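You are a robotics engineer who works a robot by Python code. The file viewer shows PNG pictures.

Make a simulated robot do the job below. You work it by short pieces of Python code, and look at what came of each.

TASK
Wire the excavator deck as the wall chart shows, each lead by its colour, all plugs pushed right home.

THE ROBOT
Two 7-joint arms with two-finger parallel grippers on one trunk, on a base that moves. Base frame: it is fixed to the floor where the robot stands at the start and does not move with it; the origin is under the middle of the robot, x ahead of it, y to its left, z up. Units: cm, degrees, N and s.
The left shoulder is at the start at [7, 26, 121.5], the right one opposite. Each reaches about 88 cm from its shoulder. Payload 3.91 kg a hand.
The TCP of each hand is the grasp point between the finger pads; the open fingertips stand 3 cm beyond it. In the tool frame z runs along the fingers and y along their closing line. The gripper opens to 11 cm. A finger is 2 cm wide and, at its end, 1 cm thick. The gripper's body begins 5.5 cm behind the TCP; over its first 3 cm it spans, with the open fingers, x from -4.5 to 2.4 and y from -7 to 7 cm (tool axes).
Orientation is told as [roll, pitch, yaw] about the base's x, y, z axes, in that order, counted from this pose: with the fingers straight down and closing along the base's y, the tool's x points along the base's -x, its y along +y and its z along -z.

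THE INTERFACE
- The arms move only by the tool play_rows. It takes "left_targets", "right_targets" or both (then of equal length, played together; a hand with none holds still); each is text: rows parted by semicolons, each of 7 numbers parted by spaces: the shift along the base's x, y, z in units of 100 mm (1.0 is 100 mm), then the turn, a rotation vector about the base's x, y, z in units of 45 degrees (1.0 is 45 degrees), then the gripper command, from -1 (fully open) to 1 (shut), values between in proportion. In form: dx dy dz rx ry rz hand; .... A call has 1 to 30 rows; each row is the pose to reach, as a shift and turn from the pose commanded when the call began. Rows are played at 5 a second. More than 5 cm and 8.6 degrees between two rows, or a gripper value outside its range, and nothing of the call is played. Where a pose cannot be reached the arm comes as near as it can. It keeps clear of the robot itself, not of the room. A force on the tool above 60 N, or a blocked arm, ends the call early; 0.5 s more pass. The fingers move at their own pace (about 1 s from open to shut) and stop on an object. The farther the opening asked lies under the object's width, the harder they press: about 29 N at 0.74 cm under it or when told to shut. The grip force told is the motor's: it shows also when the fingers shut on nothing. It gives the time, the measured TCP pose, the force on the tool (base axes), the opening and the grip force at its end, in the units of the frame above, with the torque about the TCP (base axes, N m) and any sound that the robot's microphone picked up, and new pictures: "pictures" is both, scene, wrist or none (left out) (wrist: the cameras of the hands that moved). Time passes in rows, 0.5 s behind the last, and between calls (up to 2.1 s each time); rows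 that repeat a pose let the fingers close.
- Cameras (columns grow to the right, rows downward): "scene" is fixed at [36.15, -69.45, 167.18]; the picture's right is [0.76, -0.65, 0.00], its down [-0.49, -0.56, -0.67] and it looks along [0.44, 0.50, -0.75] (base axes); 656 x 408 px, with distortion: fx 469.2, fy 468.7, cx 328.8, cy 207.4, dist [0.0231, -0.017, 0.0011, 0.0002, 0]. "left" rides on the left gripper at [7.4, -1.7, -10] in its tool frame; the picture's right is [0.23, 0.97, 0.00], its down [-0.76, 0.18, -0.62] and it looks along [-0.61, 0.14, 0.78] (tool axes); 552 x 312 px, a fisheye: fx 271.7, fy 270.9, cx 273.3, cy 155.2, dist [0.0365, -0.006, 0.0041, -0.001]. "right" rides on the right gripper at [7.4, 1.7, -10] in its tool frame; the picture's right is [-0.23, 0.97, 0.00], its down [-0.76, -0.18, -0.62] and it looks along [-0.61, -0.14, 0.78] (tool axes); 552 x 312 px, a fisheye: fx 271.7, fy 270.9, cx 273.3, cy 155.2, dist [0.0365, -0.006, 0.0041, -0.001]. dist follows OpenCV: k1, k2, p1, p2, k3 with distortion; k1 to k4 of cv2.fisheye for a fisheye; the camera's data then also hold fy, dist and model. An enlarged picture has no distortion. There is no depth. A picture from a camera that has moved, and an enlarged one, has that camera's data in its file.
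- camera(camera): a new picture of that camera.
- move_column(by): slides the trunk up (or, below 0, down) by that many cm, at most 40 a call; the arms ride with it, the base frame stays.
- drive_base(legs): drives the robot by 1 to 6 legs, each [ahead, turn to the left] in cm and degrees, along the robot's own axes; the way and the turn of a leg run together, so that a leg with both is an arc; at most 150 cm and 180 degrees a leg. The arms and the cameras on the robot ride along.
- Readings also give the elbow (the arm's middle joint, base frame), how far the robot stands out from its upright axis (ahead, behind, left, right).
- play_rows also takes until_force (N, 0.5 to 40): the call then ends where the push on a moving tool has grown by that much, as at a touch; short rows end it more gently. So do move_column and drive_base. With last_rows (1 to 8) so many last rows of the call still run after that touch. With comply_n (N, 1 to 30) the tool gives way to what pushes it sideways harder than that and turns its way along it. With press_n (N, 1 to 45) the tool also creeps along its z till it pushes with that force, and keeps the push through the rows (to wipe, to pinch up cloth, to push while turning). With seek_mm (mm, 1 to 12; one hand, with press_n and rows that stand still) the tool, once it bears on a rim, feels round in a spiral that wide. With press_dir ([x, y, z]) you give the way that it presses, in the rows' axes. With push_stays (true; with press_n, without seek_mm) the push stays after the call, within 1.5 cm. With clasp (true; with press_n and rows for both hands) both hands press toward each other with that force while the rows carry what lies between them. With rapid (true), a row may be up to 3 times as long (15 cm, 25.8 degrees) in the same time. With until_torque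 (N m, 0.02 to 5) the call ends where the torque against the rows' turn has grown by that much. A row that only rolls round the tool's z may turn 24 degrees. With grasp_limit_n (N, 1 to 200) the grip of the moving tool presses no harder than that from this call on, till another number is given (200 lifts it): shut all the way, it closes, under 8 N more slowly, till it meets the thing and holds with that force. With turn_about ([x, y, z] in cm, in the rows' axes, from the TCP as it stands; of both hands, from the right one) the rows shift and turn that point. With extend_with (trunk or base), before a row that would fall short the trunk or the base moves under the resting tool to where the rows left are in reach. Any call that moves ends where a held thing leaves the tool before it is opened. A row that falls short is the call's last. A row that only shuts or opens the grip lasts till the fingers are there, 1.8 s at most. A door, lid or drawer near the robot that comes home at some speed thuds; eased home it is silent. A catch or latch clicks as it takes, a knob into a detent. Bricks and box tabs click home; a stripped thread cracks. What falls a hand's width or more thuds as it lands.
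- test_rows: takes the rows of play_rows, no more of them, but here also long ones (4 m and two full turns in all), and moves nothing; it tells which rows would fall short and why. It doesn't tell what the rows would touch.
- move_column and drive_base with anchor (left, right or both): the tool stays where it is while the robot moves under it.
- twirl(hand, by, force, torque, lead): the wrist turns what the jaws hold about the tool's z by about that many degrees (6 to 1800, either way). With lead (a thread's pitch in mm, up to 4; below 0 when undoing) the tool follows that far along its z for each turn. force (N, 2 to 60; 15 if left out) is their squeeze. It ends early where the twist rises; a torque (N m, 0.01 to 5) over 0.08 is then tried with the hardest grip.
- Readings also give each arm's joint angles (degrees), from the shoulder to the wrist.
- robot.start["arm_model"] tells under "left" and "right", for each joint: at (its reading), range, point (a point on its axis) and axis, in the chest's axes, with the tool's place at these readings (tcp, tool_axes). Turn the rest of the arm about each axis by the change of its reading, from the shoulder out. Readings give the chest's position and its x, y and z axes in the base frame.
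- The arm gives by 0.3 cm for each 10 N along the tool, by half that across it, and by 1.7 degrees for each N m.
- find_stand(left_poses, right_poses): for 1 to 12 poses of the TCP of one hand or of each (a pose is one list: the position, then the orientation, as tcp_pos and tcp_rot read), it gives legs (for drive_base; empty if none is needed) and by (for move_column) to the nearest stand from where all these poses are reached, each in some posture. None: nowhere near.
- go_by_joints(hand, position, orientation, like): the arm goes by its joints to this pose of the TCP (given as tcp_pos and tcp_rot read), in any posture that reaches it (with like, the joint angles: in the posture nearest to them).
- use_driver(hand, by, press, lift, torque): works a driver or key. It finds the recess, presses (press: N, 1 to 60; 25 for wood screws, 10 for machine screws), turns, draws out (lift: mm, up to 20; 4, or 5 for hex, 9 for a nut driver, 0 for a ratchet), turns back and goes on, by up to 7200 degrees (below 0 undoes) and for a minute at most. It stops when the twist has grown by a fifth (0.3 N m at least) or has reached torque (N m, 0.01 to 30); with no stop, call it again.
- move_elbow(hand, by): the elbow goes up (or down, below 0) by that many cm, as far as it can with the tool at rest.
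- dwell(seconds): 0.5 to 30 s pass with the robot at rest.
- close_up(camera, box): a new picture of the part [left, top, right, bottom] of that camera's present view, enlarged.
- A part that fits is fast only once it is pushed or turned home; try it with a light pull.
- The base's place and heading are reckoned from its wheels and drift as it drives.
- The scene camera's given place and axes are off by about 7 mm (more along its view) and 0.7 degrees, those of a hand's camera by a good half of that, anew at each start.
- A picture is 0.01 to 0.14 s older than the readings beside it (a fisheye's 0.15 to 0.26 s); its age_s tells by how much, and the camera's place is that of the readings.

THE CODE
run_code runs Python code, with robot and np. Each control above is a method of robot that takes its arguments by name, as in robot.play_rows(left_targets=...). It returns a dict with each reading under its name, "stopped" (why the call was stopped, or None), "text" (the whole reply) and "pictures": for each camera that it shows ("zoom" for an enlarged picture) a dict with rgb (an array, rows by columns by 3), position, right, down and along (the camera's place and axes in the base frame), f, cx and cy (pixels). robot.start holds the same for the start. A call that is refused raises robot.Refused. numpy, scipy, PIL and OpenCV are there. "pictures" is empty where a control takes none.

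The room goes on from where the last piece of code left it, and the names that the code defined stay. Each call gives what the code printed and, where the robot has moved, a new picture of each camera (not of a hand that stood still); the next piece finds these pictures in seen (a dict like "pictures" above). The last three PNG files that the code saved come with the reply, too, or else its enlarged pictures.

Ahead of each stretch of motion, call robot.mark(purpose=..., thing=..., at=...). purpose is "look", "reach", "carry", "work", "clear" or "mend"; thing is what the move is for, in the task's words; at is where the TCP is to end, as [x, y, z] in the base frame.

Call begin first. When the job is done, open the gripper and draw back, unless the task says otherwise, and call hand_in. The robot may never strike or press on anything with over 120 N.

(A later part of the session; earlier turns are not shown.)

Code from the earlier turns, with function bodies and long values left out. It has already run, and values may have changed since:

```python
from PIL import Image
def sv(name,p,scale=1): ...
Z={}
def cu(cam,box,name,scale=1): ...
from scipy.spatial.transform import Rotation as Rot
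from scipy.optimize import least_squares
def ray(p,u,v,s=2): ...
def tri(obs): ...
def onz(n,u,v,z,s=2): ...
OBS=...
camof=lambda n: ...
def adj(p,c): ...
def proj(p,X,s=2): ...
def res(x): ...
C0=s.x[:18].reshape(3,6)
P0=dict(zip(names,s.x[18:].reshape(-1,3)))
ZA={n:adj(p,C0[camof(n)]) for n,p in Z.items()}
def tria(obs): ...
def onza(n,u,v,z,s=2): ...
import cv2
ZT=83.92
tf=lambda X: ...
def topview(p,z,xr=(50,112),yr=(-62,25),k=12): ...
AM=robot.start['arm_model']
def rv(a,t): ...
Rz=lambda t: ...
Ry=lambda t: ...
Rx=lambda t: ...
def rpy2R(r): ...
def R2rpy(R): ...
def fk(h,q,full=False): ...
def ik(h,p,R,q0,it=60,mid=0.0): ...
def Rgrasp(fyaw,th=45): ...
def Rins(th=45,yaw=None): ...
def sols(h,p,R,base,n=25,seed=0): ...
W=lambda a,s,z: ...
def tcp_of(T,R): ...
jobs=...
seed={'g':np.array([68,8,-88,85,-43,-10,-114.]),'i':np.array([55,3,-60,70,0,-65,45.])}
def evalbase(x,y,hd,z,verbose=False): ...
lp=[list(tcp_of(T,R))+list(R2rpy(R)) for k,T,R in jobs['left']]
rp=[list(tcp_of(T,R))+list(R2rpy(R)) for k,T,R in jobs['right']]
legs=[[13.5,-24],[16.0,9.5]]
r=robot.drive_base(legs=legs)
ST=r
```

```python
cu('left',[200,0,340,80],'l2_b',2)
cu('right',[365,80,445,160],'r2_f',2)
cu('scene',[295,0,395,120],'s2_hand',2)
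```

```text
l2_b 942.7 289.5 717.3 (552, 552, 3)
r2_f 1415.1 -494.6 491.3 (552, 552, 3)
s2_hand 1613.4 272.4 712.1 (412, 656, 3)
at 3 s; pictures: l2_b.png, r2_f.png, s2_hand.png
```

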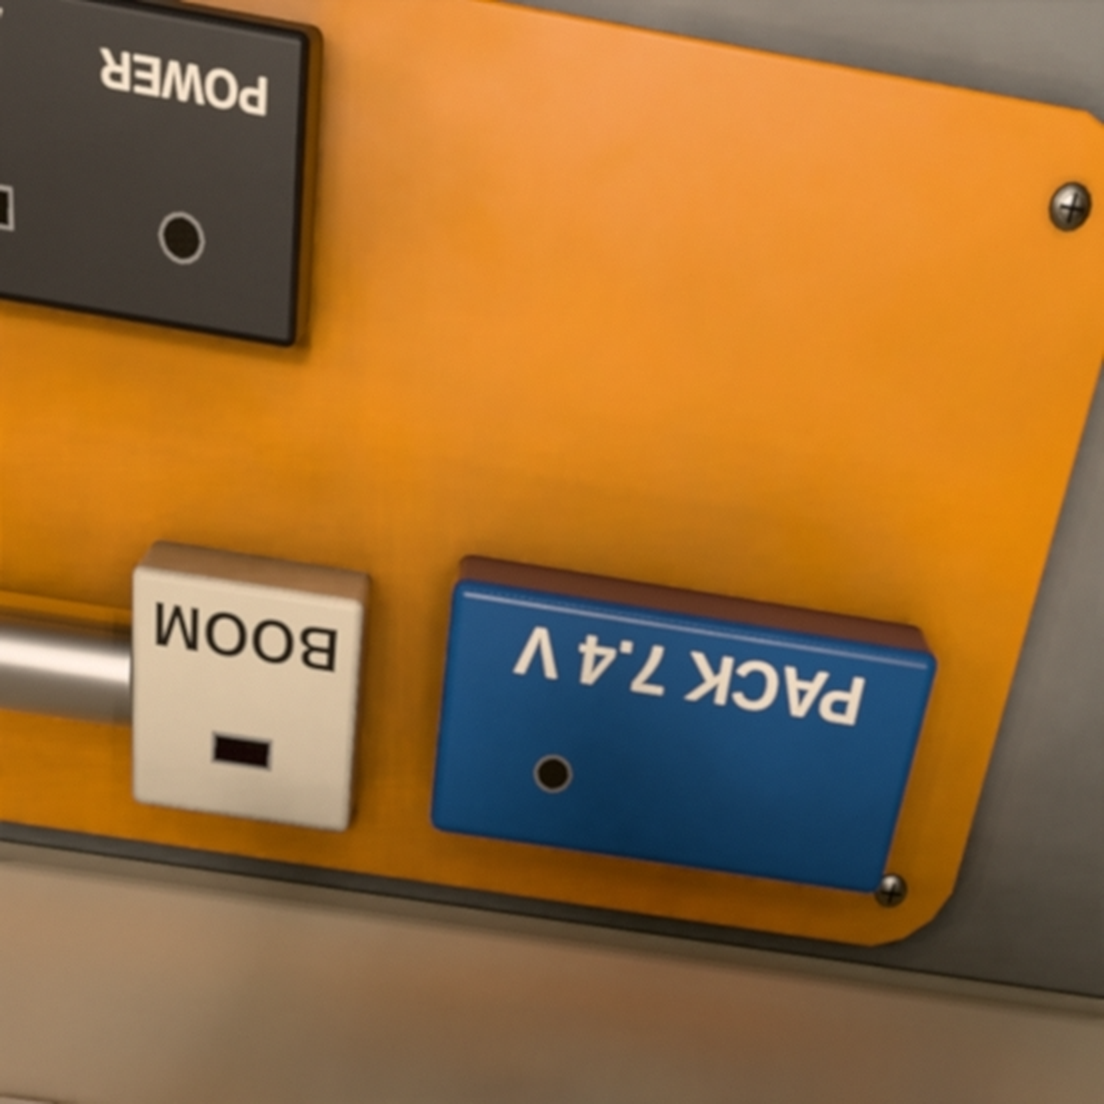

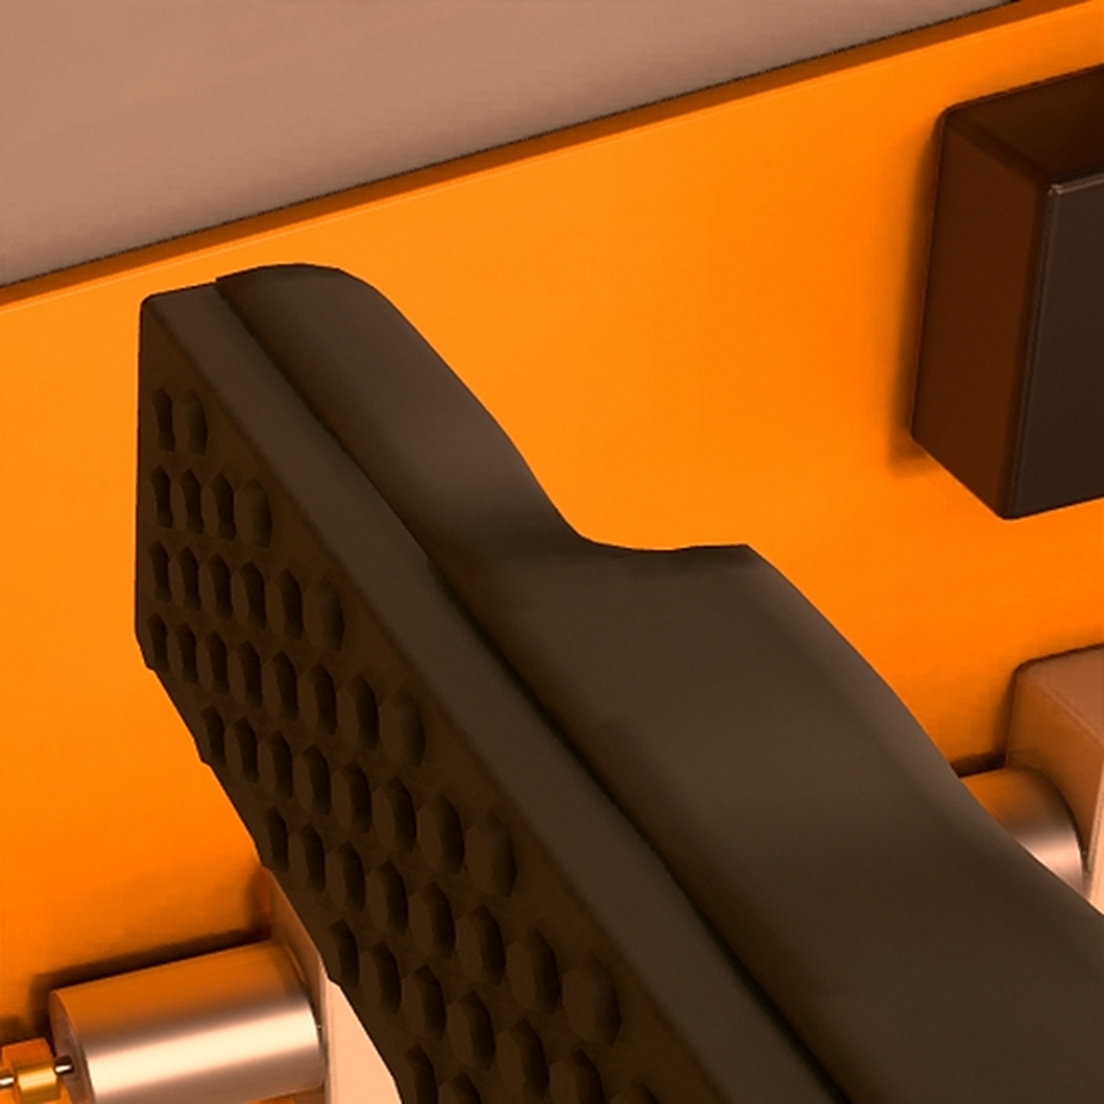

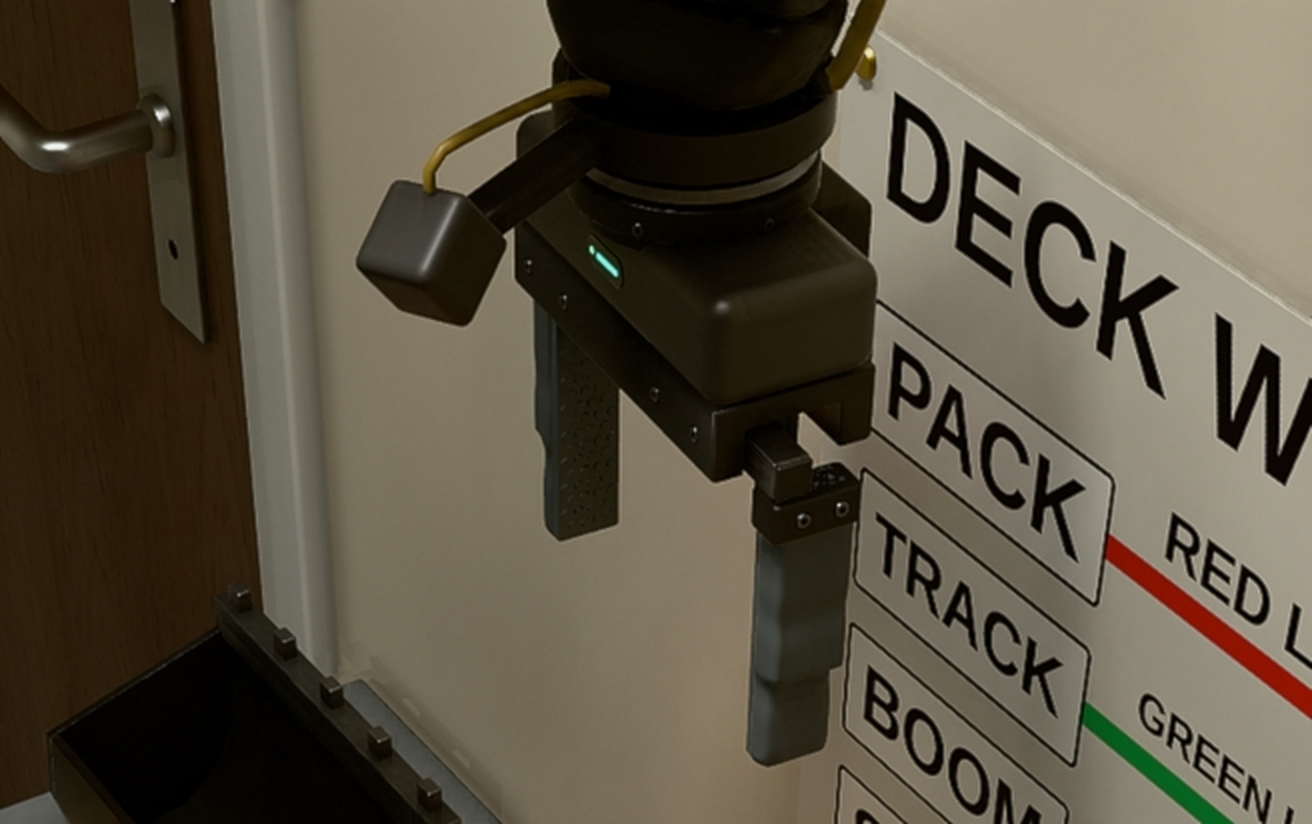

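```python
def pose(r,h):return np.array(r[h+'_tcp_pos'],float),rpy2R(r[h+'_tcp_rot'])
def camR(p):return np.array([p['right'],p['down'],p['along']]).T
for rr,h,n in[(robot.start,'left','l_pl'),(ST,'left','l2_a'),(robot.start,'right','r_pr'),(ST,'right','r2_a')]:
    t,R=pose(rr,h);p=Z[n]
    with np.printoptions(precision=4):print(h,R.T@(p['position']-t),(R.T@camR(p)).T.ravel(),rr[h+'_tcp_pos'],rr[h+'_tcp_rot'])
cu('right',[130,120,210,200],'r2_f2',2)
cu('left',[125,70,205,150],'l2_f1',2)
cu('left',[340,110,420,190],'l2_f2',2)
```

```text
left [  7.572   -1.6919 -10.3462] [ 0.2296  0.9733  0.0022 -0.7613  0.181  -0.6226 -0.6063  0.1413  0.7826] [60.58, 10.04, 116.05] [0.1, -0.1, 0.0]
left [  7.5479  -1.7584 -10.0668] [ 0.2267  0.974   0.0008 -0.7616  0.1777 -0.6233 -0.6072  0.1407  0.782 ] [89.45, -13.95, 116.07] [0.0, 0.1, -14.7]
right [ 7.42  1.67 -9.89] [-0.2267  0.9739 -0.0009 -0.761  -0.1778 -0.6238 -0.6078 -0.1408  0.7815] [45.96, -32.74, 108.91] [0.0, 0.0, 0.0]
right [ 7.2136  1.745  -9.9244] [-0.2247  0.9744  0.0019 -0.7632 -0.1748 -0.6221 -0.6059 -0.1413  0.7829] [64.26, -51.55, 108.82] [0.1, 0.1, -14.9]
r2_f2 1603.1 931.2 244.3 (552, 552, 3)
l2_f1 1513.7 939.4 561.3 (552, 552, 3)
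l2_f2 1588.2 -397.3 309.9 (552, 552, 3)
at 3 s; pictures: r2_f2.png, l2_f1.png, l2_f2.png
```

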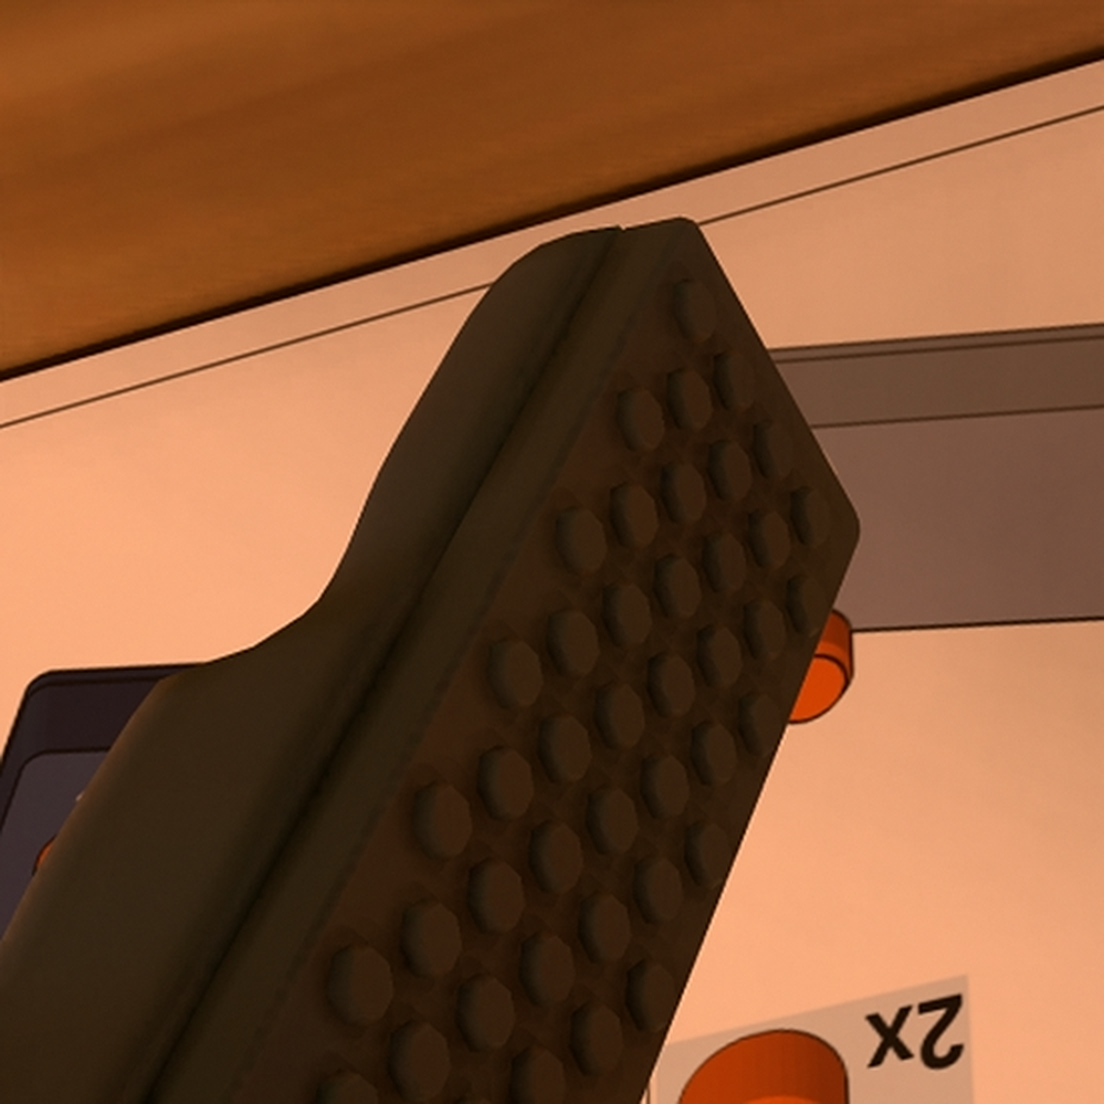

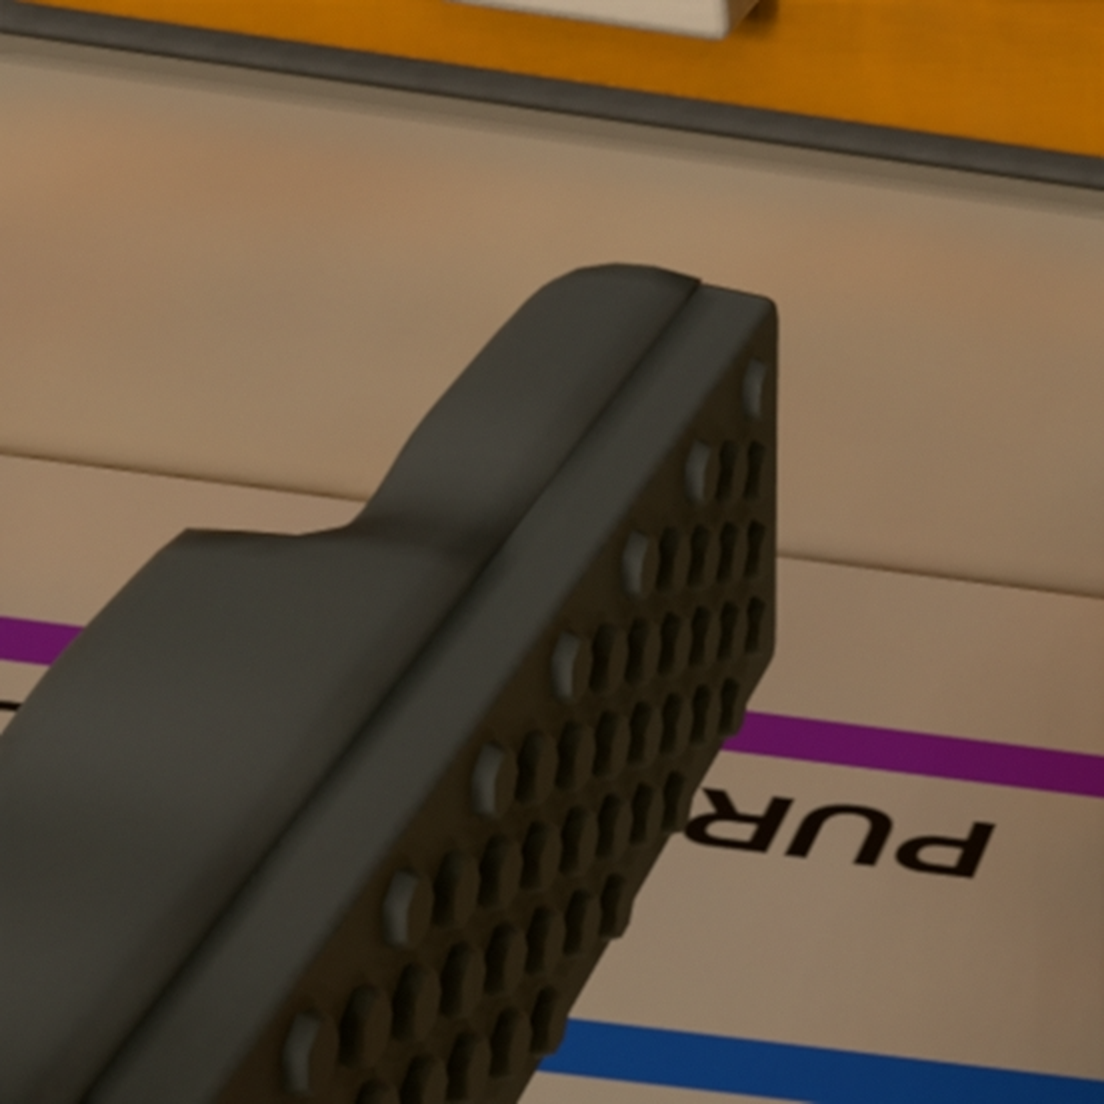

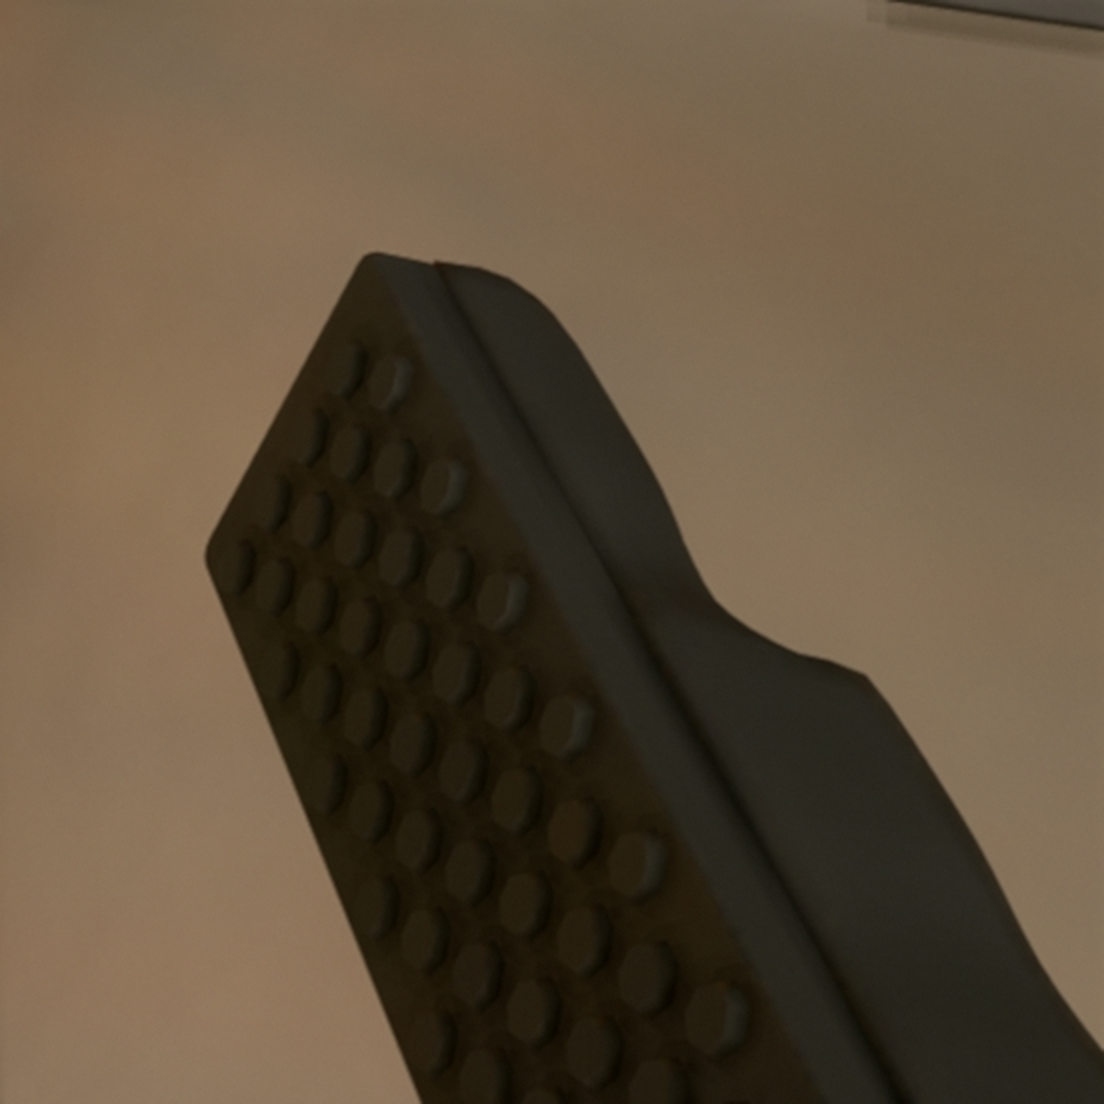

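```python
def ortho(M):return Rot.from_matrix(M).as_matrix()
MNT={'left':(np.array([7.4,-1.72,-10.]),ortho(np.array([[.2267,.974,0],[-.7612,.1772,-.6238],[-.6076,.1414,.7816]]).T)),
     'right':(np.array([7.4,1.72,-10.]),ortho(np.array([[-.2267,.974,0],[-.7612,-.1772,-.6238],[-.6076,-.1414,.7816]]).T))}
def tooldir(h,p,u,v,s=2):
    u=(u+.5)/s-.5;v=(v+.5)/s-.5
    return MNT[h][1]@np.array([(u-p['cx'])/p['f'],(v-p['cy'])/p['f'],1])
FING=[('right','r2_f',141,297,1,1),('right','r2_f',135,645,-1,1),('right','r2_f2',694,215,1,-1),('right','r2_f2',863,531,-1,-1),
      ('left','l2_f1',777,299,1,-1),('left','l2_f1',775,658,-1,-1),('left','l2_f2',367,250,1,1),('left','l2_f2',203,556,-1,1)]
for h,n,u,v,sx,sy in FING:
    d=tooldir(h,Z[n],u,v);o=MNT[h][0]
    print(h,sx,sy,o+d*(3-o[2])/d[2])
```

```text
right 1 1 [0.24 5.77 3.  ]
right -1 1 [-1.81  5.77  3.  ]
right 1 -1 [ 0.24 -5.77  3.  ]
right -1 -1 [-1.79 -5.8   3.  ]
left 1 -1 [ 0.8  -5.29  3.  ]
left -1 -1 [-1.09 -5.29  3.  ]
left 1 1 [0.77 5.54 3.  ]
left -1 1 [-1.13  5.54  3.  ]
at 3 s; pictures: none, as the robot has not moved
```

```python
# epochs: name -> dict(hand, t, R, pre) ; tool pose averaged from reading and picture
EP={};PEP={}
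def add_epoch(name,h,r,p,pre=False,cmd=None):
    t,R=pose(r,h);Rp=ortho(camR(p))@MNT[h][1].T;tp=p['position']-Rp@MNT[h][0]
    ts=[t,tp];Rs=[R,Rp]
    EP[name]=dict(h=h,t=np.mean(ts,0),R=Rot.from_matrix(np.array(Rs)).mean().as_matrix(),pre=pre)
add_epoch('L0','left',robot.start,Z['l_pl'],True);add_epoch('R0','right',robot.start,Z['r_pr'],True)
add_epoch('L1','left',ST,Z['l2_a']);add_epoch('R1','right',ST,Z['r2_a'])
for n in Z:
    if n.startswith('l_'):PEP[n]='L0'
    elif n.startswith('r_'):PEP[n]='R0'
    elif n.startswith('l2_'):PEP[n]='L1'
    elif n.startswith('r2_'):PEP[n]='R1'
def ob(k,*a):OBS.setdefault(k,[]);OBS[k]+=[x for x in a if x not in OBS[k]]
ob('POWER',('l2_a',935.5,422),('l2_b',182,237.5),('r2_a',574,517),('s_pack',386,641))
ob('A',('l2_a',786,396),('r2_a',435,553));ob('B',('l2_a',634,370),('r2_a',301,586));ob('C',('l2_a',478,343.5),('r2_a',173,619),('r2_b',1041,957))
ob('SLEW',('l2_a',613,742),('r2_a',196,821));ob('TRACK',('l2_a',229,685))
ob('BOOM',('s_pack',685,440),('l2_a',979,797),('l2_b',241,751),('r2_a',524,748))
ob('PACK',('s_pack',503,276),('l2_b',553,774),('r2_a',760,685))
ob('screwR',('r2_b',131,1011),('s_all',699,574));ob('screwL',('l2_b',1070,206),('s_pl',1243,32))
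ob('pR',('r2_b',246,129));ob('bR',('r2_b',643,182));ob('rRtip',('r2_b',426,637))
SIG={'rRtip':4,'rLtip':4,'screwR':2.5,'screwL':2.5,'screwBk':3}
CAL=dict(s=np.zeros(6),left=np.zeros(6),right=np.zeros(6),dr=np.zeros(3),ep={})
def rvm(w):return Rot.from_rotvec(np.radians(w)).as_matrix()
def mount(h,cal=None):
    c=(cal or CAL)[h];return MNT[h][0]+c[:3],rvm(c[3:])@MNT[h][1]
def eppose(e,cal=None):
    cal=cal or CAL;E=EP[e];d=cal['ep'].get(e,np.zeros(6));t=E['t']+d[:3];R=rvm(d[3:])@E['R']
    if E['pre']:
        Rd=Rz(cal['dr'][2]);c=np.array([28,-8,0]);t=Rd@(t-c)+c+[cal['dr'][0],cal['dr'][1],0];R=Rd@R
    return t,R
def view(n,cal=None,tool=False):
    cal=cal or CAL;p=Z[n]
    if n not in PEP:return adj(p,cal['s'])
    h=EP[PEP[n]]['h'];t,R=(np.zeros(3),np.eye(3)) if tool else eppose(PEP[n],cal);mt,mR=mount(h,cal);Rc=R@mR
    return dict(p,position=t+R@mt,right=Rc[:,0],down=Rc[:,1],along=Rc[:,2])
PT=dict(P0)
def triv(obs):
    A=np.zeros((3,3));b=np.zeros(3);rs=[]
    for n,u,v in obs:
        o,d=ray(view(n),u,v);M=np.eye(3)-np.outer(d,d);A+=M;b+=M@o;rs.append((o,M))
    x=np.linalg.solve(A,b);return x,np.array([np.linalg.norm(M@(x-o)) for o,M in rs])
def onzv(n,u,v,z,s=2):
    o,d=ray(view(n),u,v,s);return o+d*(z-o[2])/d[2]
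TOOLPTS=[(n,u,v,np.array([.97*sx,5.52*sy,3.0])) for h,n,u,v,sx,sy in FING]
def bundle(show=True):
    names=[k for k in OBS if len(OBS[k])>1];eps=list(EP)
    for k in names:
        if k not in PT:PT[k]=triv(OBS[k])[0]
    def un(x):
        cal=dict(s=x[:6],left=x[6:12],right=x[12:18],dr=x[18:21],ep={e:x[21+6*i:27+6*i] for i,e in enumerate(eps)})
        return cal,dict(zip(names,x[21+6*len(eps):].reshape(-1,3)))
    used={n for k in names for n,_,_ in OBS[k]}
    def res(x,det=False):
        cal,X=un(x);V={n:view(n,cal) for n in used};r=[];D=[]
        for k in names:
            for n,u,v in OBS[k]:
                e=proj(V[n],X[k])-[u,v];r+=list(e/SIG.get(k,1.5));D.append((k,n,e))
        for n,u,v,P in TOOLPTS:
            e=proj(view(n,cal,True),P)-[u,v];r+=list(e/7);D.append(('tool',n,e))
        r+=list(cal['s']/[.6,.6,.6,.5,.5,.5])+list(cal['left']/.35)+list(cal['right']/.35)+list(cal['dr']/[.5,.5,.5])
        for e in eps:r+=list(cal['ep'][e]/[.07,.07,.07,.07,.07,.07])
        for g in(('gR','pR','bR','gL','bL','pL'),('POWER','A','B','C'),('BOOM','SLEW','TRACK')):
            zz=np.array([X[k][2] for k in g]);r+=list((zz-zz.mean())/.025)
        return D if det else np.array(r)
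    x0=np.r_[CAL['s'],CAL['left'],CAL['right'],CAL['dr'],np.ravel([CAL['ep'].get(e,np.zeros(6)) for e in eps]),np.ravel([PT[k] for k in names])]
    s=least_squares(res,x0,max_nfev=12);cal,X=un(s.x);CAL.update(cal);PT.update(X)
    if show:
        print('cost',round(s.cost,1),len(s.fun),len(s.x));print({k:v for k,v in cal.items() if k!='ep'})
        print([(k,n,e.round(1)) for k,n,e in res(s.x,True) if np.abs(e).max()>3.5])
    return s
s=bundle()
print(CAL['ep'])
for k in PT:print(k,PT[k],tf(PT[k]))
```

```text
cost 15.1 202 102
{'s': array([ 0.51,  0.35, -1.05,  0.09,  0.82, -0.7 ]), 'left': array([ 0.26, -0.12, -0.29,  0.15,  0.22, -0.05]), 'right': array([ 0.38, -0.07,  0.54,  0.02,  0.2 , -0.08]), 'dr': array([ 0.14,  0.02, -0.15])}
[]
{'L0': array([-0.01,  0.02, -0.  ,  0.  ,  0.02, -0.02]), 'R0': array([ 0.02, -0.02, -0.07, -0.04,  0.03,  0.  ]), 'L1': array([ 0.01,  0.01,  0.  , -0.01, -0.01,  0.02]), 'R1': array([-0.02, -0.01,  0.08,  0.02, -0.04,  0.01])}
screwR [ 78.05 -47.05  84.41] [ 84.9  -33.15  84.41]
gR [ 58.39 -43.01  84.59] [ 64.83 -32.5   84.59]
pR [ 64.2  -40.79  84.57] [ 70.18 -29.32  84.57]
bR [ 67.78 -35.52  84.59] [ 72.81 -23.52  84.59]
gL [64.74 -5.63 84.58] [64.76  5.42 84.58]
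bL [65.93  2.01 84.6 ] [64.63 13.15 84.6 ]
pL [68.59 -3.13 84.58] [68.13  8.53 84.58]
POWER [ 85.37 -21.07  86.71] [87.7  -6.31 86.71]
A [ 84.75 -24.62  86.72] [87.69 -9.91 86.72]
B [ 84.12 -28.16  86.71] [ 87.67 -13.5   86.71]
C [ 83.49 -31.7   86.71] [ 87.66 -17.1   86.71]
SLEW [ 92.69 -31.3   86.67] [ 96.65 -15.14  86.67]
TRACK [ 90.93 -41.33  86.67] [ 96.62 -25.33  86.67]
rRtip [ 73.32 -40.    84.43] [ 79.03 -27.01  84.43]
rLtip [79.47 -1.65 84.3 ] [78.6  11.84 84.3 ]
screwBk [88.78 21.04 85.11] [83.93 35.77 85.11]
BOOM [ 94.47 -21.27  86.68] [96.71 -4.96 86.68]
PACK [ 95.11 -14.77  86.68] [96.24  1.55 86.68]
screwL [85.54 -4.77 84.37] [85.12  9.79 84.37]
at 3 s; pictures: none, as the robot has not moved
```

```python
from scipy.spatial import ConvexHull
from scipy import ndimage as ndi
e2=PT['POWER']-PT['C']+PT['BOOM']-PT['TRACK'];e2[2]=0;e2/=np.linalg.norm(e2);e1=np.array([e2[1],-e2[0],0]);YT=np.degrees(np.arctan2(e1[1],e1[0]));print(YT)
def hue_mask(p,col):
    im=np.asarray(p['rgb']).astype(float);im=cv2.GaussianBlur(cv2.resize(im,None,fx=2,fy=2,interpolation=cv2.INTER_CUBIC),(0,0),1.0)
    R,G,B=im[...,0]+4,im[...,1]+4,im[...,2]+4
    med=np.median(np.stack([R/G,B/G],-1).reshape(-1,2),0) if 'wb' not in p else p['wb']
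    R=R/med[0];B=B/med[1]
    f={'red':np.log(R/G),'green':np.log(G/R),'blue':np.log(B/R),'purple':np.log(np.sqrt(R*B)/G)}[col]
    return f>{'red':.7,'green':.45,'blue':.55,'purple':.35}[col]
sph=np.array([[np.cos(a)*np.cos(b),np.cos(a)*np.sin(b),np.sin(a)] for a in np.radians([0,30,60,90]) for b in np.radians([0,30,60,90])])
SG=np.array([[i,j,k] for i in(-1,1) for j in(-1,1) for k in(-1,1)])
def rbox(dim,r=.12):
    return np.concatenate([s*(np.array(dim)/2-r+r*sph) for s in SG])
def hull_d(uv,pts):
    H=ConvexHull(uv).equations;return (pts@H[:,:2].T+H[:,2]).max(1)
def contour(m):
    cs,_=cv2.findContours(m.astype(np.uint8),cv2.RETR_EXTERNAL,cv2.CHAIN_APPROX_NONE);return np.concatenate([c[:,0] for c in cs]).astype(float)
# plug frame: x forward, y left, z up ; origin body centre
def fitplug(col,views,c0,yaw0,dim,freedim=False,zt=None):
    C={n:contour(hue_mask(Z[n],col)) for n in views};V={n:view(n) for n in views}
    x=np.r_[c0[:2],yaw0,ZT if zt is None else zt,dim]
    def model(x):return rbox(x[4:7])@Rz(x[2]).T+[x[0],x[1],x[3]+x[6]/2]
    fr=np.arange(7) if freedim else np.arange(3)
    for th in(25,12,6,4):
        sel={n:C[n][np.abs(hull_d(proj(V[n],model(x)),C[n]))<th] for n in views}
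        def res(y):
            xx=x.copy();xx[fr]=y;M=model(xx);return np.concatenate([hull_d(proj(V[n],M),sel[n])+.5 for n in views])
        s=least_squares(res,x[fr],loss='cauchy',f_scale=th/4,diff_step=None);x[fr]=s.x
    return x,np.sqrt(np.mean(s.fun**2)),model(x)
def crop(n,uv,R=130,k=2,draw=()):
    im=cv2.resize(np.asarray(Z[n]['rgb']),None,fx=2*k,fy=2*k,interpolation=cv2.INTER_CUBIC)
    for poly,colr in draw:cv2.polylines(im,[np.round(((poly+.5)*k-.5)*8).astype(np.int32)],True,colr,1,cv2.LINE_AA,3)
    im=cv2.copyMakeBorder(im,R*k,R*k,R*k,R*k,cv2.BORDER_CONSTANT);u,v=(np.array(uv)*k).astype(int)
    return im[v:v+2*R*k,u:u+2*R*k]
def hp(uv):return uv[ConvexHull(uv).vertices]
ZT=83.8
PL={'rR':('red',['s_pr','r_pr','r2_b'],PT['rRtip'],-99,1.9),'bR':('blue',['s_pr','r_pr','r2_b'],PT['bR'],-88,1.5),'pR':('purple',['s_pr','r_pr','r2_b'],PT['pR'],-98,1.5),
'gR':('green',['s_pr','r_pr'],PT['gR'],-99,1.5),'gL':('green',['s_pl','l_pl','r_pl'],PT['gL'],82,1.5),'bL':('blue',['s_pl','l_pl','r_pl'],PT['bL'],82,1.5),'pL':('purple',['s_pl','l_pl','r_pl'],PT['pL'],82,1.5),'rL':('red',['s_pl'],PT['rLtip'],82,1.9)}
Z['r2_b']['wb']=Z['r_pl']['wb']=Z['r_pr']['wb']=np.array([1.36,.8]);Z['l_pl']['wb']=np.array([1.07,.88])
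FIT={};tiles=[]
for k,(col,vs,pt,yaw,off) in PL.items():
    x,e,M=fitplug(col,vs,pt-off*Rz(yaw)[:,0],yaw,[2.1,1.5,1.2],len(vs)>1);FIT[k]=x;print(k,x,round(e,2))
    n=vs[-1];uv=proj(view(n),M);tiles.append(crop(n,uv.mean(0),draw=[(hp(uv),(255,255,0))])[::1,::1])
Image.fromarray(np.vstack([np.hstack(tiles[:4]),np.hstack(tiles[4:])])).resize((1560,780)).save('fit.png')
```

```text
-10.005481280531368
code18:10: RuntimeWarning: invalid value encountered in log
  f={'red':np.log(R/G),'green':np.log(G/R),'blue':np.log(B/R),'purple':np.log(np.sqrt(R*B)/G)}[col]
code18:10: RuntimeWarning: invalid value encountered in sqrt
  f={'red':np.log(R/G),'green':np.log(G/R),'blue':np.log(B/R),'purple':np.log(np.sqrt(R*B)/G)}[col]
rR [ 73.59 -38.15 -99.03  83.8    1.97   1.37   1.32] 1.4
bR [ 67.66 -34.1  -84.48  83.81   1.96   1.39   1.33] 1.3
pR [ 64.38 -39.38 -96.65  83.78   1.96   1.39   1.35] 1.31
gR [ 58.59 -41.59 -99.78  83.85   1.97   1.37   1.35] 1.24
gL [64.66 -7.11 80.93 83.72  2.04  1.58  1.23] 1.84
bL [65.84  0.46 85.6  83.76  1.96  1.41  1.32] 1.75
pL [68.41 -4.74 82.99 83.83  1.96  1.41  1.33] 1.31
rL [79.11 -3.61 75.28 83.8   2.1   1.5   1.2 ] 1.71
at 3 s; pictures: fit.png
```

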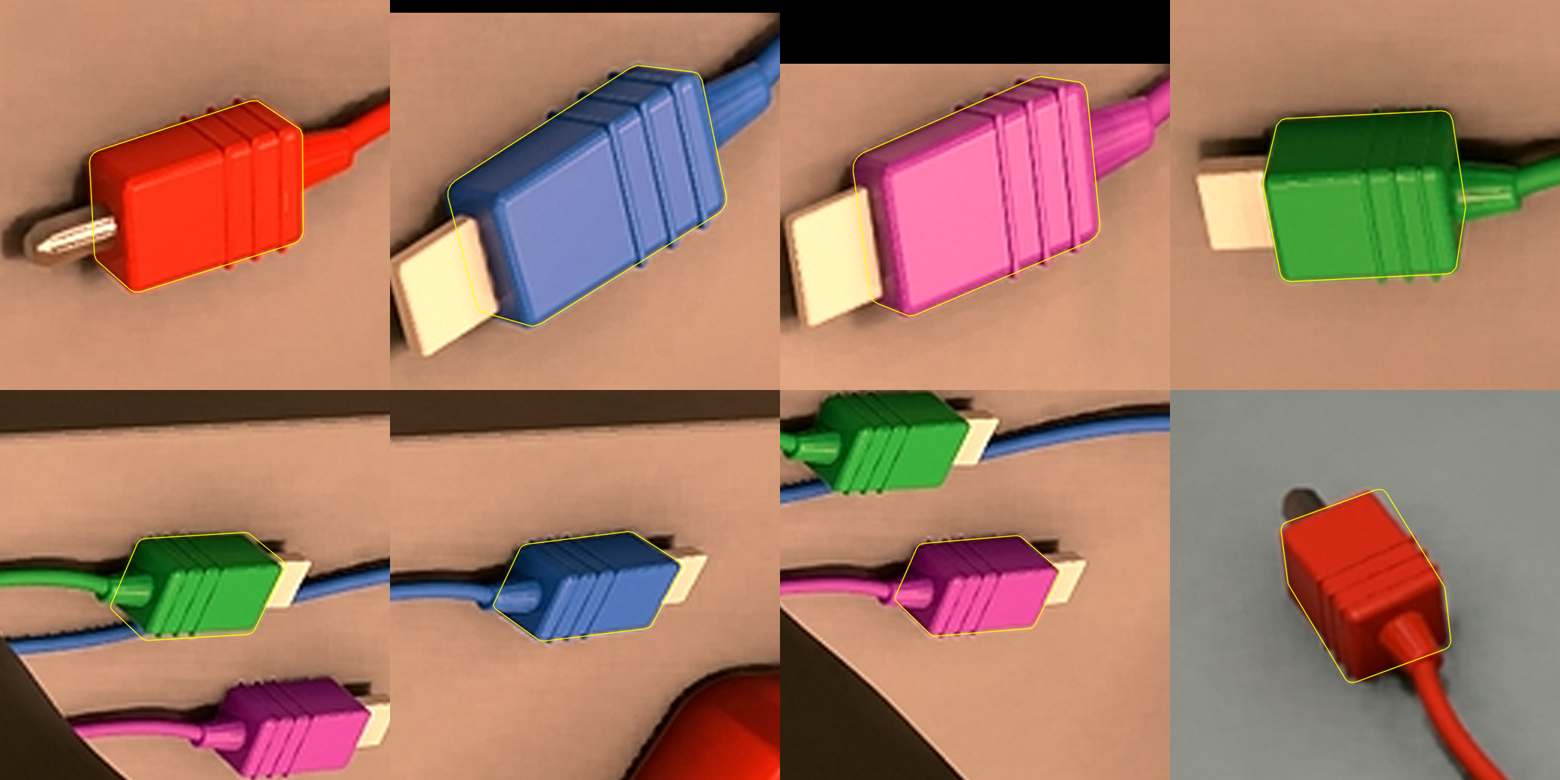

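```python
DIM=np.array([1.96,1.38,1.33])
def chest(r):return np.array(r['chest position']),ortho(np.array(r['chest axes']).T)
CH=chest(ST)
TP=np.array([0.07,0,0.17])   # fingertip centre in plug frame
def grasp_pose(c,yaw,th=45,back=0,up=0):
    R=Rgrasp(yaw,th);T=np.array([c[0],c[1],ZT+DIM[2]/2])+Rz(yaw)@TP
    return T-3*R[:,2]-back*R[:,2]+[0,0,up],R
KP=np.array([[x,y,z] for x in(-4.5,2.4) for y in(-7,7) for z in(-5.5,-9.5)]+[[x,y,3] for x in(-1,1) for y in(-6.5,6.5)]+[[9.5,y,z] for y in(-3.5,3.5) for z in(-9,-13)])
def jpath(h,q0,q1):
    for u in np.linspace(0,1,11):
        q=q0+(q1-q0)*u;p,R,pts,_=fk(h,q,True);p=CH[1]@p+CH[0];R=CH[1]@R;K=KP@R.T+p;pts=pts@CH[1].T+CH[0]
        print(round(u,1),'tcp',tf(p).round(),'max a',round((K@e1).max(),1),'min z',round(K[:,2].min(),1),'s',(K@e2).min().round(),(K@e2).max().round(),'wrist',tf(pts[5]).round(),'j5',tf(pts[4]).round(),'elb',tf(pts[3]).round())
def ikw(h,p,R,q0,mid=.2):return ik(h,CH[1].T@(p-CH[0]),CH[1].T@R,q0,mid=mid)
p,R=grasp_pose(FIT['rR'],FIT['rR'][2],back=4,up=5)
q,e=ikw('left',p,R,seed['g']);print(p,R2rpy(R),q,e)
jpath('left',np.array(ST['left_joint angles']),q)
print('right tcp',tf(np.array(ST['right_tcp_pos'])))
```

```text
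[ 74.35 -33.33  94.58] [ 0.   45.   80.97] [  76.56    8.91  -85.35   91.63  -47.35   -8.15 -100.69] 0.0012277527415008782
0.0 tcp [ 90.   2. 116.] max a 95.5 min z 113.1 s -5.0 9.0 wrist [ 90.   2. 135.] j5 [ 86.  -1. 141.] elb [ 71.  17. 141.]
0.1 tcp [ 90.   0. 112.] max a 98.1 min z 108.7 s -8.0 9.0 wrist [ 90.   1. 131.] j5 [ 86.  -1. 137.] elb [ 72.  18. 138.]
0.2 tcp [ 90.  -2. 108.] max a 98.2 min z 104.7 s -9.0 9.0 wrist [ 90.  -1. 127.] j5 [ 86.  -2. 134.] elb [ 73.  18. 136.]
0.3 tcp [ 89.  -4. 105.] max a 96.2 min z 101.4 s -8.0 7.0 wrist [ 89.  -2. 123.] j5 [ 86.  -2. 130.] elb [ 74.  18. 133.]
0.4 tcp [ 88.  -7. 101.] max a 96.0 min z 97.8 s -13.0 6.0 wrist [ 88.  -3. 120.] j5 [ 86.  -2. 127.] elb [ 75.  19. 130.]
0.5 tcp [86. -9. 99.] max a 96.6 min z 94.5 s -16.0 2.0 wrist [ 87.  -4. 117.] j5 [ 85.  -2. 125.] elb [ 76.  19. 127.]
0.6 tcp [ 85. -12.  97.] max a 95.0 min z 91.8 s -19.0 -2.0 wrist [ 85.  -5. 115.] j5 [ 84.  -2. 122.] elb [ 76.  20. 124.]
0.7 tcp [ 83. -14.  96.] max a 93.7 min z 90.0 s -21.0 -3.0 wrist [ 84.  -5. 113.] j5 [ 83.  -2. 119.] elb [ 76.  20. 121.]
0.8 tcp [ 82. -16.  95.] max a 91.2 min z 89.2 s -22.0 -4.0 wrist [ 82.  -6. 111.] j5 [ 82.  -2. 117.] elb [ 76.  21. 119.]
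0.9 tcp [ 80. -18.  94.] max a 87.7 min z 89.9 s -23.0 -7.0 wrist [ 80.  -6. 109.] j5 [ 81.  -1. 115.] elb [ 76.  21. 116.]
1.0 tcp [ 79. -20.  95.] max a 86.0 min z 91.8 s -23.0 -10.0 wrist [ 79.  -6. 108.] j5 [ 80.  -1. 113.] elb [ 75.  22. 113.]
right tcp [ 72.24 -39.6  108.82]
at 3 s; pictures: none, as the robot has not moved
```

```python
def solsC(h,p,R,zc,n=14,seed=0):
    rng=np.random.default_rng(seed);lo,hi=AM[h]['rg'].T
    c=CH[0].copy();c[2]=zc;pc=CH[1].T@(p-c);Rc=CH[1].T@R;best=None
    for i in range(n):
        q,e=ik(h,pc,Rc,rng.uniform(lo,hi) if i else np.array([90,20,-100,70,-50,0,40.]),it=40,mid=.2)
        mg=np.minimum(q-lo,hi-q);mg[3]-=10;m=mg.min() if e<.3 else -10-e
        if best is None or m>best[0]:best=(m,q,tf(CH[1]@fk(h,q,True)[2][3]+c))
    return best
for zc in(130,137,143):
  for h,ks,ss in(('right',['rR','bR','pR','gR'],['POWER','BOOM','TRACK']),('left',['rL','bL','pL','gL'],['PACK','C','TRACK'])):
    for k in ks:
        m,q,el=solsC(h,*grasp_pose(FIT[k],FIT[k][2]),zc,6);print(zc,h,k,round(m),q.round(),el.round())
    for k in ss:
        R=Rins();m,q,el=solsC(h,PT[k]+[0,0,1]-3*R[:,2],R,zc,3);print(zc,h,k,round(m),q.round(),el.round())
```

```text
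130 right rR -25 [ 61. -23. 128.  24. -20.  81. 104.] [ 65. -19. 111.]
130 right bR -30 [  68.   32. -100.  108.  -50.  -47.   37.] [ 64. -49. 117.]
130 right pR -31 [  71.   46. -100.  116.  -50.  -39.   36.] [ 59. -57. 120.]
130 right gR -27 [ 48.  45. -96. 121. -50. -79.  31.] [ 53. -56. 110.]
130 right POWER 32 [ 47.   9. -75.  92. -28. -79. 100.] [ 62. -35. 105.]
130 right BOOM 25 [ 53.   2. -74.  70. -23. -66.  93.] [ 65. -30. 108.]
130 right TRACK 48 [ 51.  27. -68.  86. -30. -55.  92.] [ 61. -46. 109.]
130 left rL -31 [  70.   36. -100.  104.  -50.  -37.   49.] [ 70.  39. 118.]
130 left bL -31 [ 45.  38. -99. 120. -50. -77.  54.] [ 62.  42. 107.]
130 left pL -32 [ 47.  30. -98. 111. -50. -74.  51.] [ 65.  36. 106.]
130 left gL -32 [  45.   26. -100.  113.  -50.  -77.   52.] [ 64.  34. 105.]
130 left PACK 41 [ 48.  18. -67.  87. -29. -72.  98.] [ 67.  29. 106.]
130 left C 17 [ 49.  -6. -78.  75. -22. -84. 103.] [ 66.  13. 106.]
130 left TRACK -15 [ 51. -13. -74.  55.  -1. -63.  78.] [ 66.   9. 108.]
137 right rR -27 [  62.   26. -100.   87.  -50.  -48.   40.] [ 64. -46. 120.]
137 right bR -27 [  59.   28. -100.  100.  -50.  -56.   37.] [ 62. -47. 118.]
137 right pR -27 [  58.   37. -100.  103.  -50.  -53.   38.] [ 59. -52. 119.]
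137 right gR -27 [  56.   44. -100.  110.  -50.  -52.   35.] [ 56. -56. 120.]
137 right POWER 31 [ 46.   8. -88.  82.  -5. -71.  89.] [ 61. -34. 111.]
137 right BOOM 22 [ 49.  -1. -80.  59.  -8. -57.  83.] [ 63. -28. 113.]
137 right TRACK 47 [ 46.  24. -72.  76. -14. -49.  82.] [ 59. -45. 113.]
137 left rL -28 [  62.   26. -100.   89.  -50.  -44.   47.] [ 70.  34. 120.]
137 left bL -29 [ 39.  30. -96. 105. -50. -76.  51.] [ 61.  37. 110.]
137 left pL -32 [  59.   26. -100.   95.  -50.  -38.   50.] [ 69.  33. 118.]
137 left gL -30 [  44.   19. -102.   97.  -50.  -70.   54.] [ 64.  30. 110.]
137 left PACK 40 [ 46.  17. -77.  77.  -9. -64.  88.] [ 66.  28. 112.]
137 left C 16 [ 47.  -7. -87.  64.  -4. -75.  94.] [ 65.  12. 112.]
137 left TRACK -19 [ 43.  -7. -73.  59.   6. -53.  68.] [ 64.  13. 110.]
143 right rR -25 [  59.   19. -100.   74.  -50.  -45.   38.] [ 64. -42. 124.]
143 right bR -15 [ 43. -23. -90.   5. -57. -71.   9.] [ 58. -14. 118.]
143 right pR -27 [  56.   31. -100.   92.  -50.  -47.   42.] [ 61. -48. 124.]
143 right gR -26 [  53.   38. -100.   99.  -50.  -50.   42.] [ 57. -52. 123.]
143 right POWER 28 [ 41.   5. -89.  70.   9. -62.  78.] [ 59. -32. 114.]
143 right BOOM 16 [ 45.  -7. -81.  42.   1. -46.  77.] [ 61. -24. 117.]
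143 right TRACK 43 [ 43.  20. -74.  64.  -5. -41.  75.] [ 59. -42. 117.]
143 left rL -27 [  58.   22. -100.   79.  -50.  -42.   45.] [ 70.  31. 123.]
143 left bL -28 [  48.   27. -100.   91.  -50.  -49.   54.] [ 65.  35. 119.]
143 left pL -28 [  49.   22. -100.   88.  -50.  -50.   54.] [ 66.  32. 119.]
143 left gL -30 [  51.   23. -100.   93.  -50.  -44.   52.] [ 67.  32. 120.]
143 left PACK 36 [ 42.  13. -79.  65.   2. -55.  81.] [ 64.  25. 115.]
143 left C 11 [ 42. -12. -90.  49.   7. -64.  87.] [ 62.  10. 116.]
143 left TRACK -21 [ 40.  -7. -76.  54.  12. -46.  63.] [ 62.  13. 115.]
at 3 s; pictures: none, as the robot has not moved
```

```python
def ik(h,p,R,q0,it=60,mid=0.0):
    m=AM[h];q=np.array(q0,float);lo,hi=m['rg'].T
    for _ in range(it):
        pp,RR,pts,axs=fk(h,q,True)
        e=np.r_[p-pp,20*Rot.from_matrix(R@RR.T).as_rotvec()]
        J=np.vstack([np.cross(axs,pp-pts).T,20*axs.T])
        w=np.ones(7);u=(q-(lo+hi)/2)/((hi-lo)/2)
        for k in range(3):
            Jw=J*w;Ji=Jw.T@np.linalg.inv(Jw@Jw.T+2.0*np.eye(6))
            N=np.eye(7)-np.linalg.pinv(Jw,1e-3)@Jw
            dq=np.degrees(w*(Ji@e+N@(-mid*u**5*w)));dq*=min(1,15/max(1e-9,np.abs(dq).max()))
            bad=(((q>=hi-1e-6)&(dq>0))|((q<=lo+1e-6)&(dq<0)))&(w>0)
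            if not bad.any():break
            w[bad]=0
        q=np.clip(q+dq,lo,hi)
        if np.linalg.norm(e)<.02 and np.abs(dq).max()<.1:break
    pp,RR=fk(h,q);return q,np.linalg.norm(np.r_[p-pp,20*Rot.from_matrix(R@RR.T).as_rotvec()])
for zc in(121.5,132,143):
  for h,ks in(('right',['rR','bR','pR','gR']),('left',['rL','bL','pL','gL'])):
    for k in ks:
        m,q,el=solsC(h,*grasp_pose(FIT[k],FIT[k][2]),zc,6);print(zc,h,k,round(m),q.round(),el.round())
```

```text
121.5 right rR 0 [  95.  -18. -142.   77.  -84.   14.   82.] [ 70. -19. 122.]
121.5 right bR 1 [  98.  -22. -138.  100.  -83.    5.   97.] [ 70. -16. 124.]
121.5 right pR 2 [  98.  -14. -140.  105.  -82.    8.  104.] [ 71. -21. 124.]
121.5 right gR 4 [  98.  -11. -140.  118.  -80.    6.  117.] [ 71. -23. 124.]
121.5 left rL 0 [  96.  -19. -141.   82.  -84.   18.   91.] [ 72.   5. 123.]
121.5 left bL 5 [  97.  -17. -134.  108.  -79.   22.  126.] [ 73.   6. 123.]
121.5 left pL 0 [  97.  -23. -135.   95.  -82.   25.  114.] [ 71.   3. 123.]
121.5 left gL -11 [  95.  -23. -129.   99.  -84.   23.  119.] [ 71.   3. 123.]
132 right rR 0 [  78.  -20. -146.   56.  -84.    7.   75.] [ 69. -18. 122.]
132 right bR 0 [  81.  -22. -144.   83.  -84.   -4.   91.] [ 69. -16. 124.]
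132 right pR 0 [  81.  -14. -143.   87.  -84.   -1.   98.] [ 70. -21. 124.]
132 right gR 0 [  81.  -10. -143.  100.  -84.   -4.  110.] [ 71. -24. 123.]
132 left rL 0 [  79.  -21. -146.   61.  -84.   11.   84.] [ 71.   5. 123.]
132 left bL 1 [  79.  -17. -139.   91.  -83.   11.  118.] [ 72.   6. 123.]
132 left pL -10 [  80.  -23. -141.   78.  -84.   15.  107.] [ 70.   3. 123.]
132 left gL -12 [  79.  -23. -136.   83.  -84.   12.  113.] [ 70.   3. 123.]
143 right rR 14 [ 44.  -9. -59.  28. -58. -92.   6.] [ 62. -23. 117.]
143 right bR 0 [  60.  -21. -143.   51.  -84.  -17.   72.] [ 64. -17. 123.]
143 right pR 0 [  62.  -14. -142.   58.  -84.  -12.   82.] [ 66. -21. 124.]
143 right gR 0 [  63.  -10. -143.   73.  -84.  -14.   96.] [ 67. -24. 124.]
143 left rL 8 [ 45. -12. -58.  20. -72. -90.  24.] [ 64.  10. 118.]
143 left bL 0 [  61.  -19. -144.   62.  -84.    4.  103.] [ 67.   6. 124.]
143 left pL -11 [  60.  -23. -144.   50.  -84.    4.   92.] [ 65.   4. 124.]
143 left gL -13 [  61.  -23. -139.   58.  -84.    0.   98.] [ 65.   3. 124.]
at 3 s; pictures: none, as the robot has not moved
```

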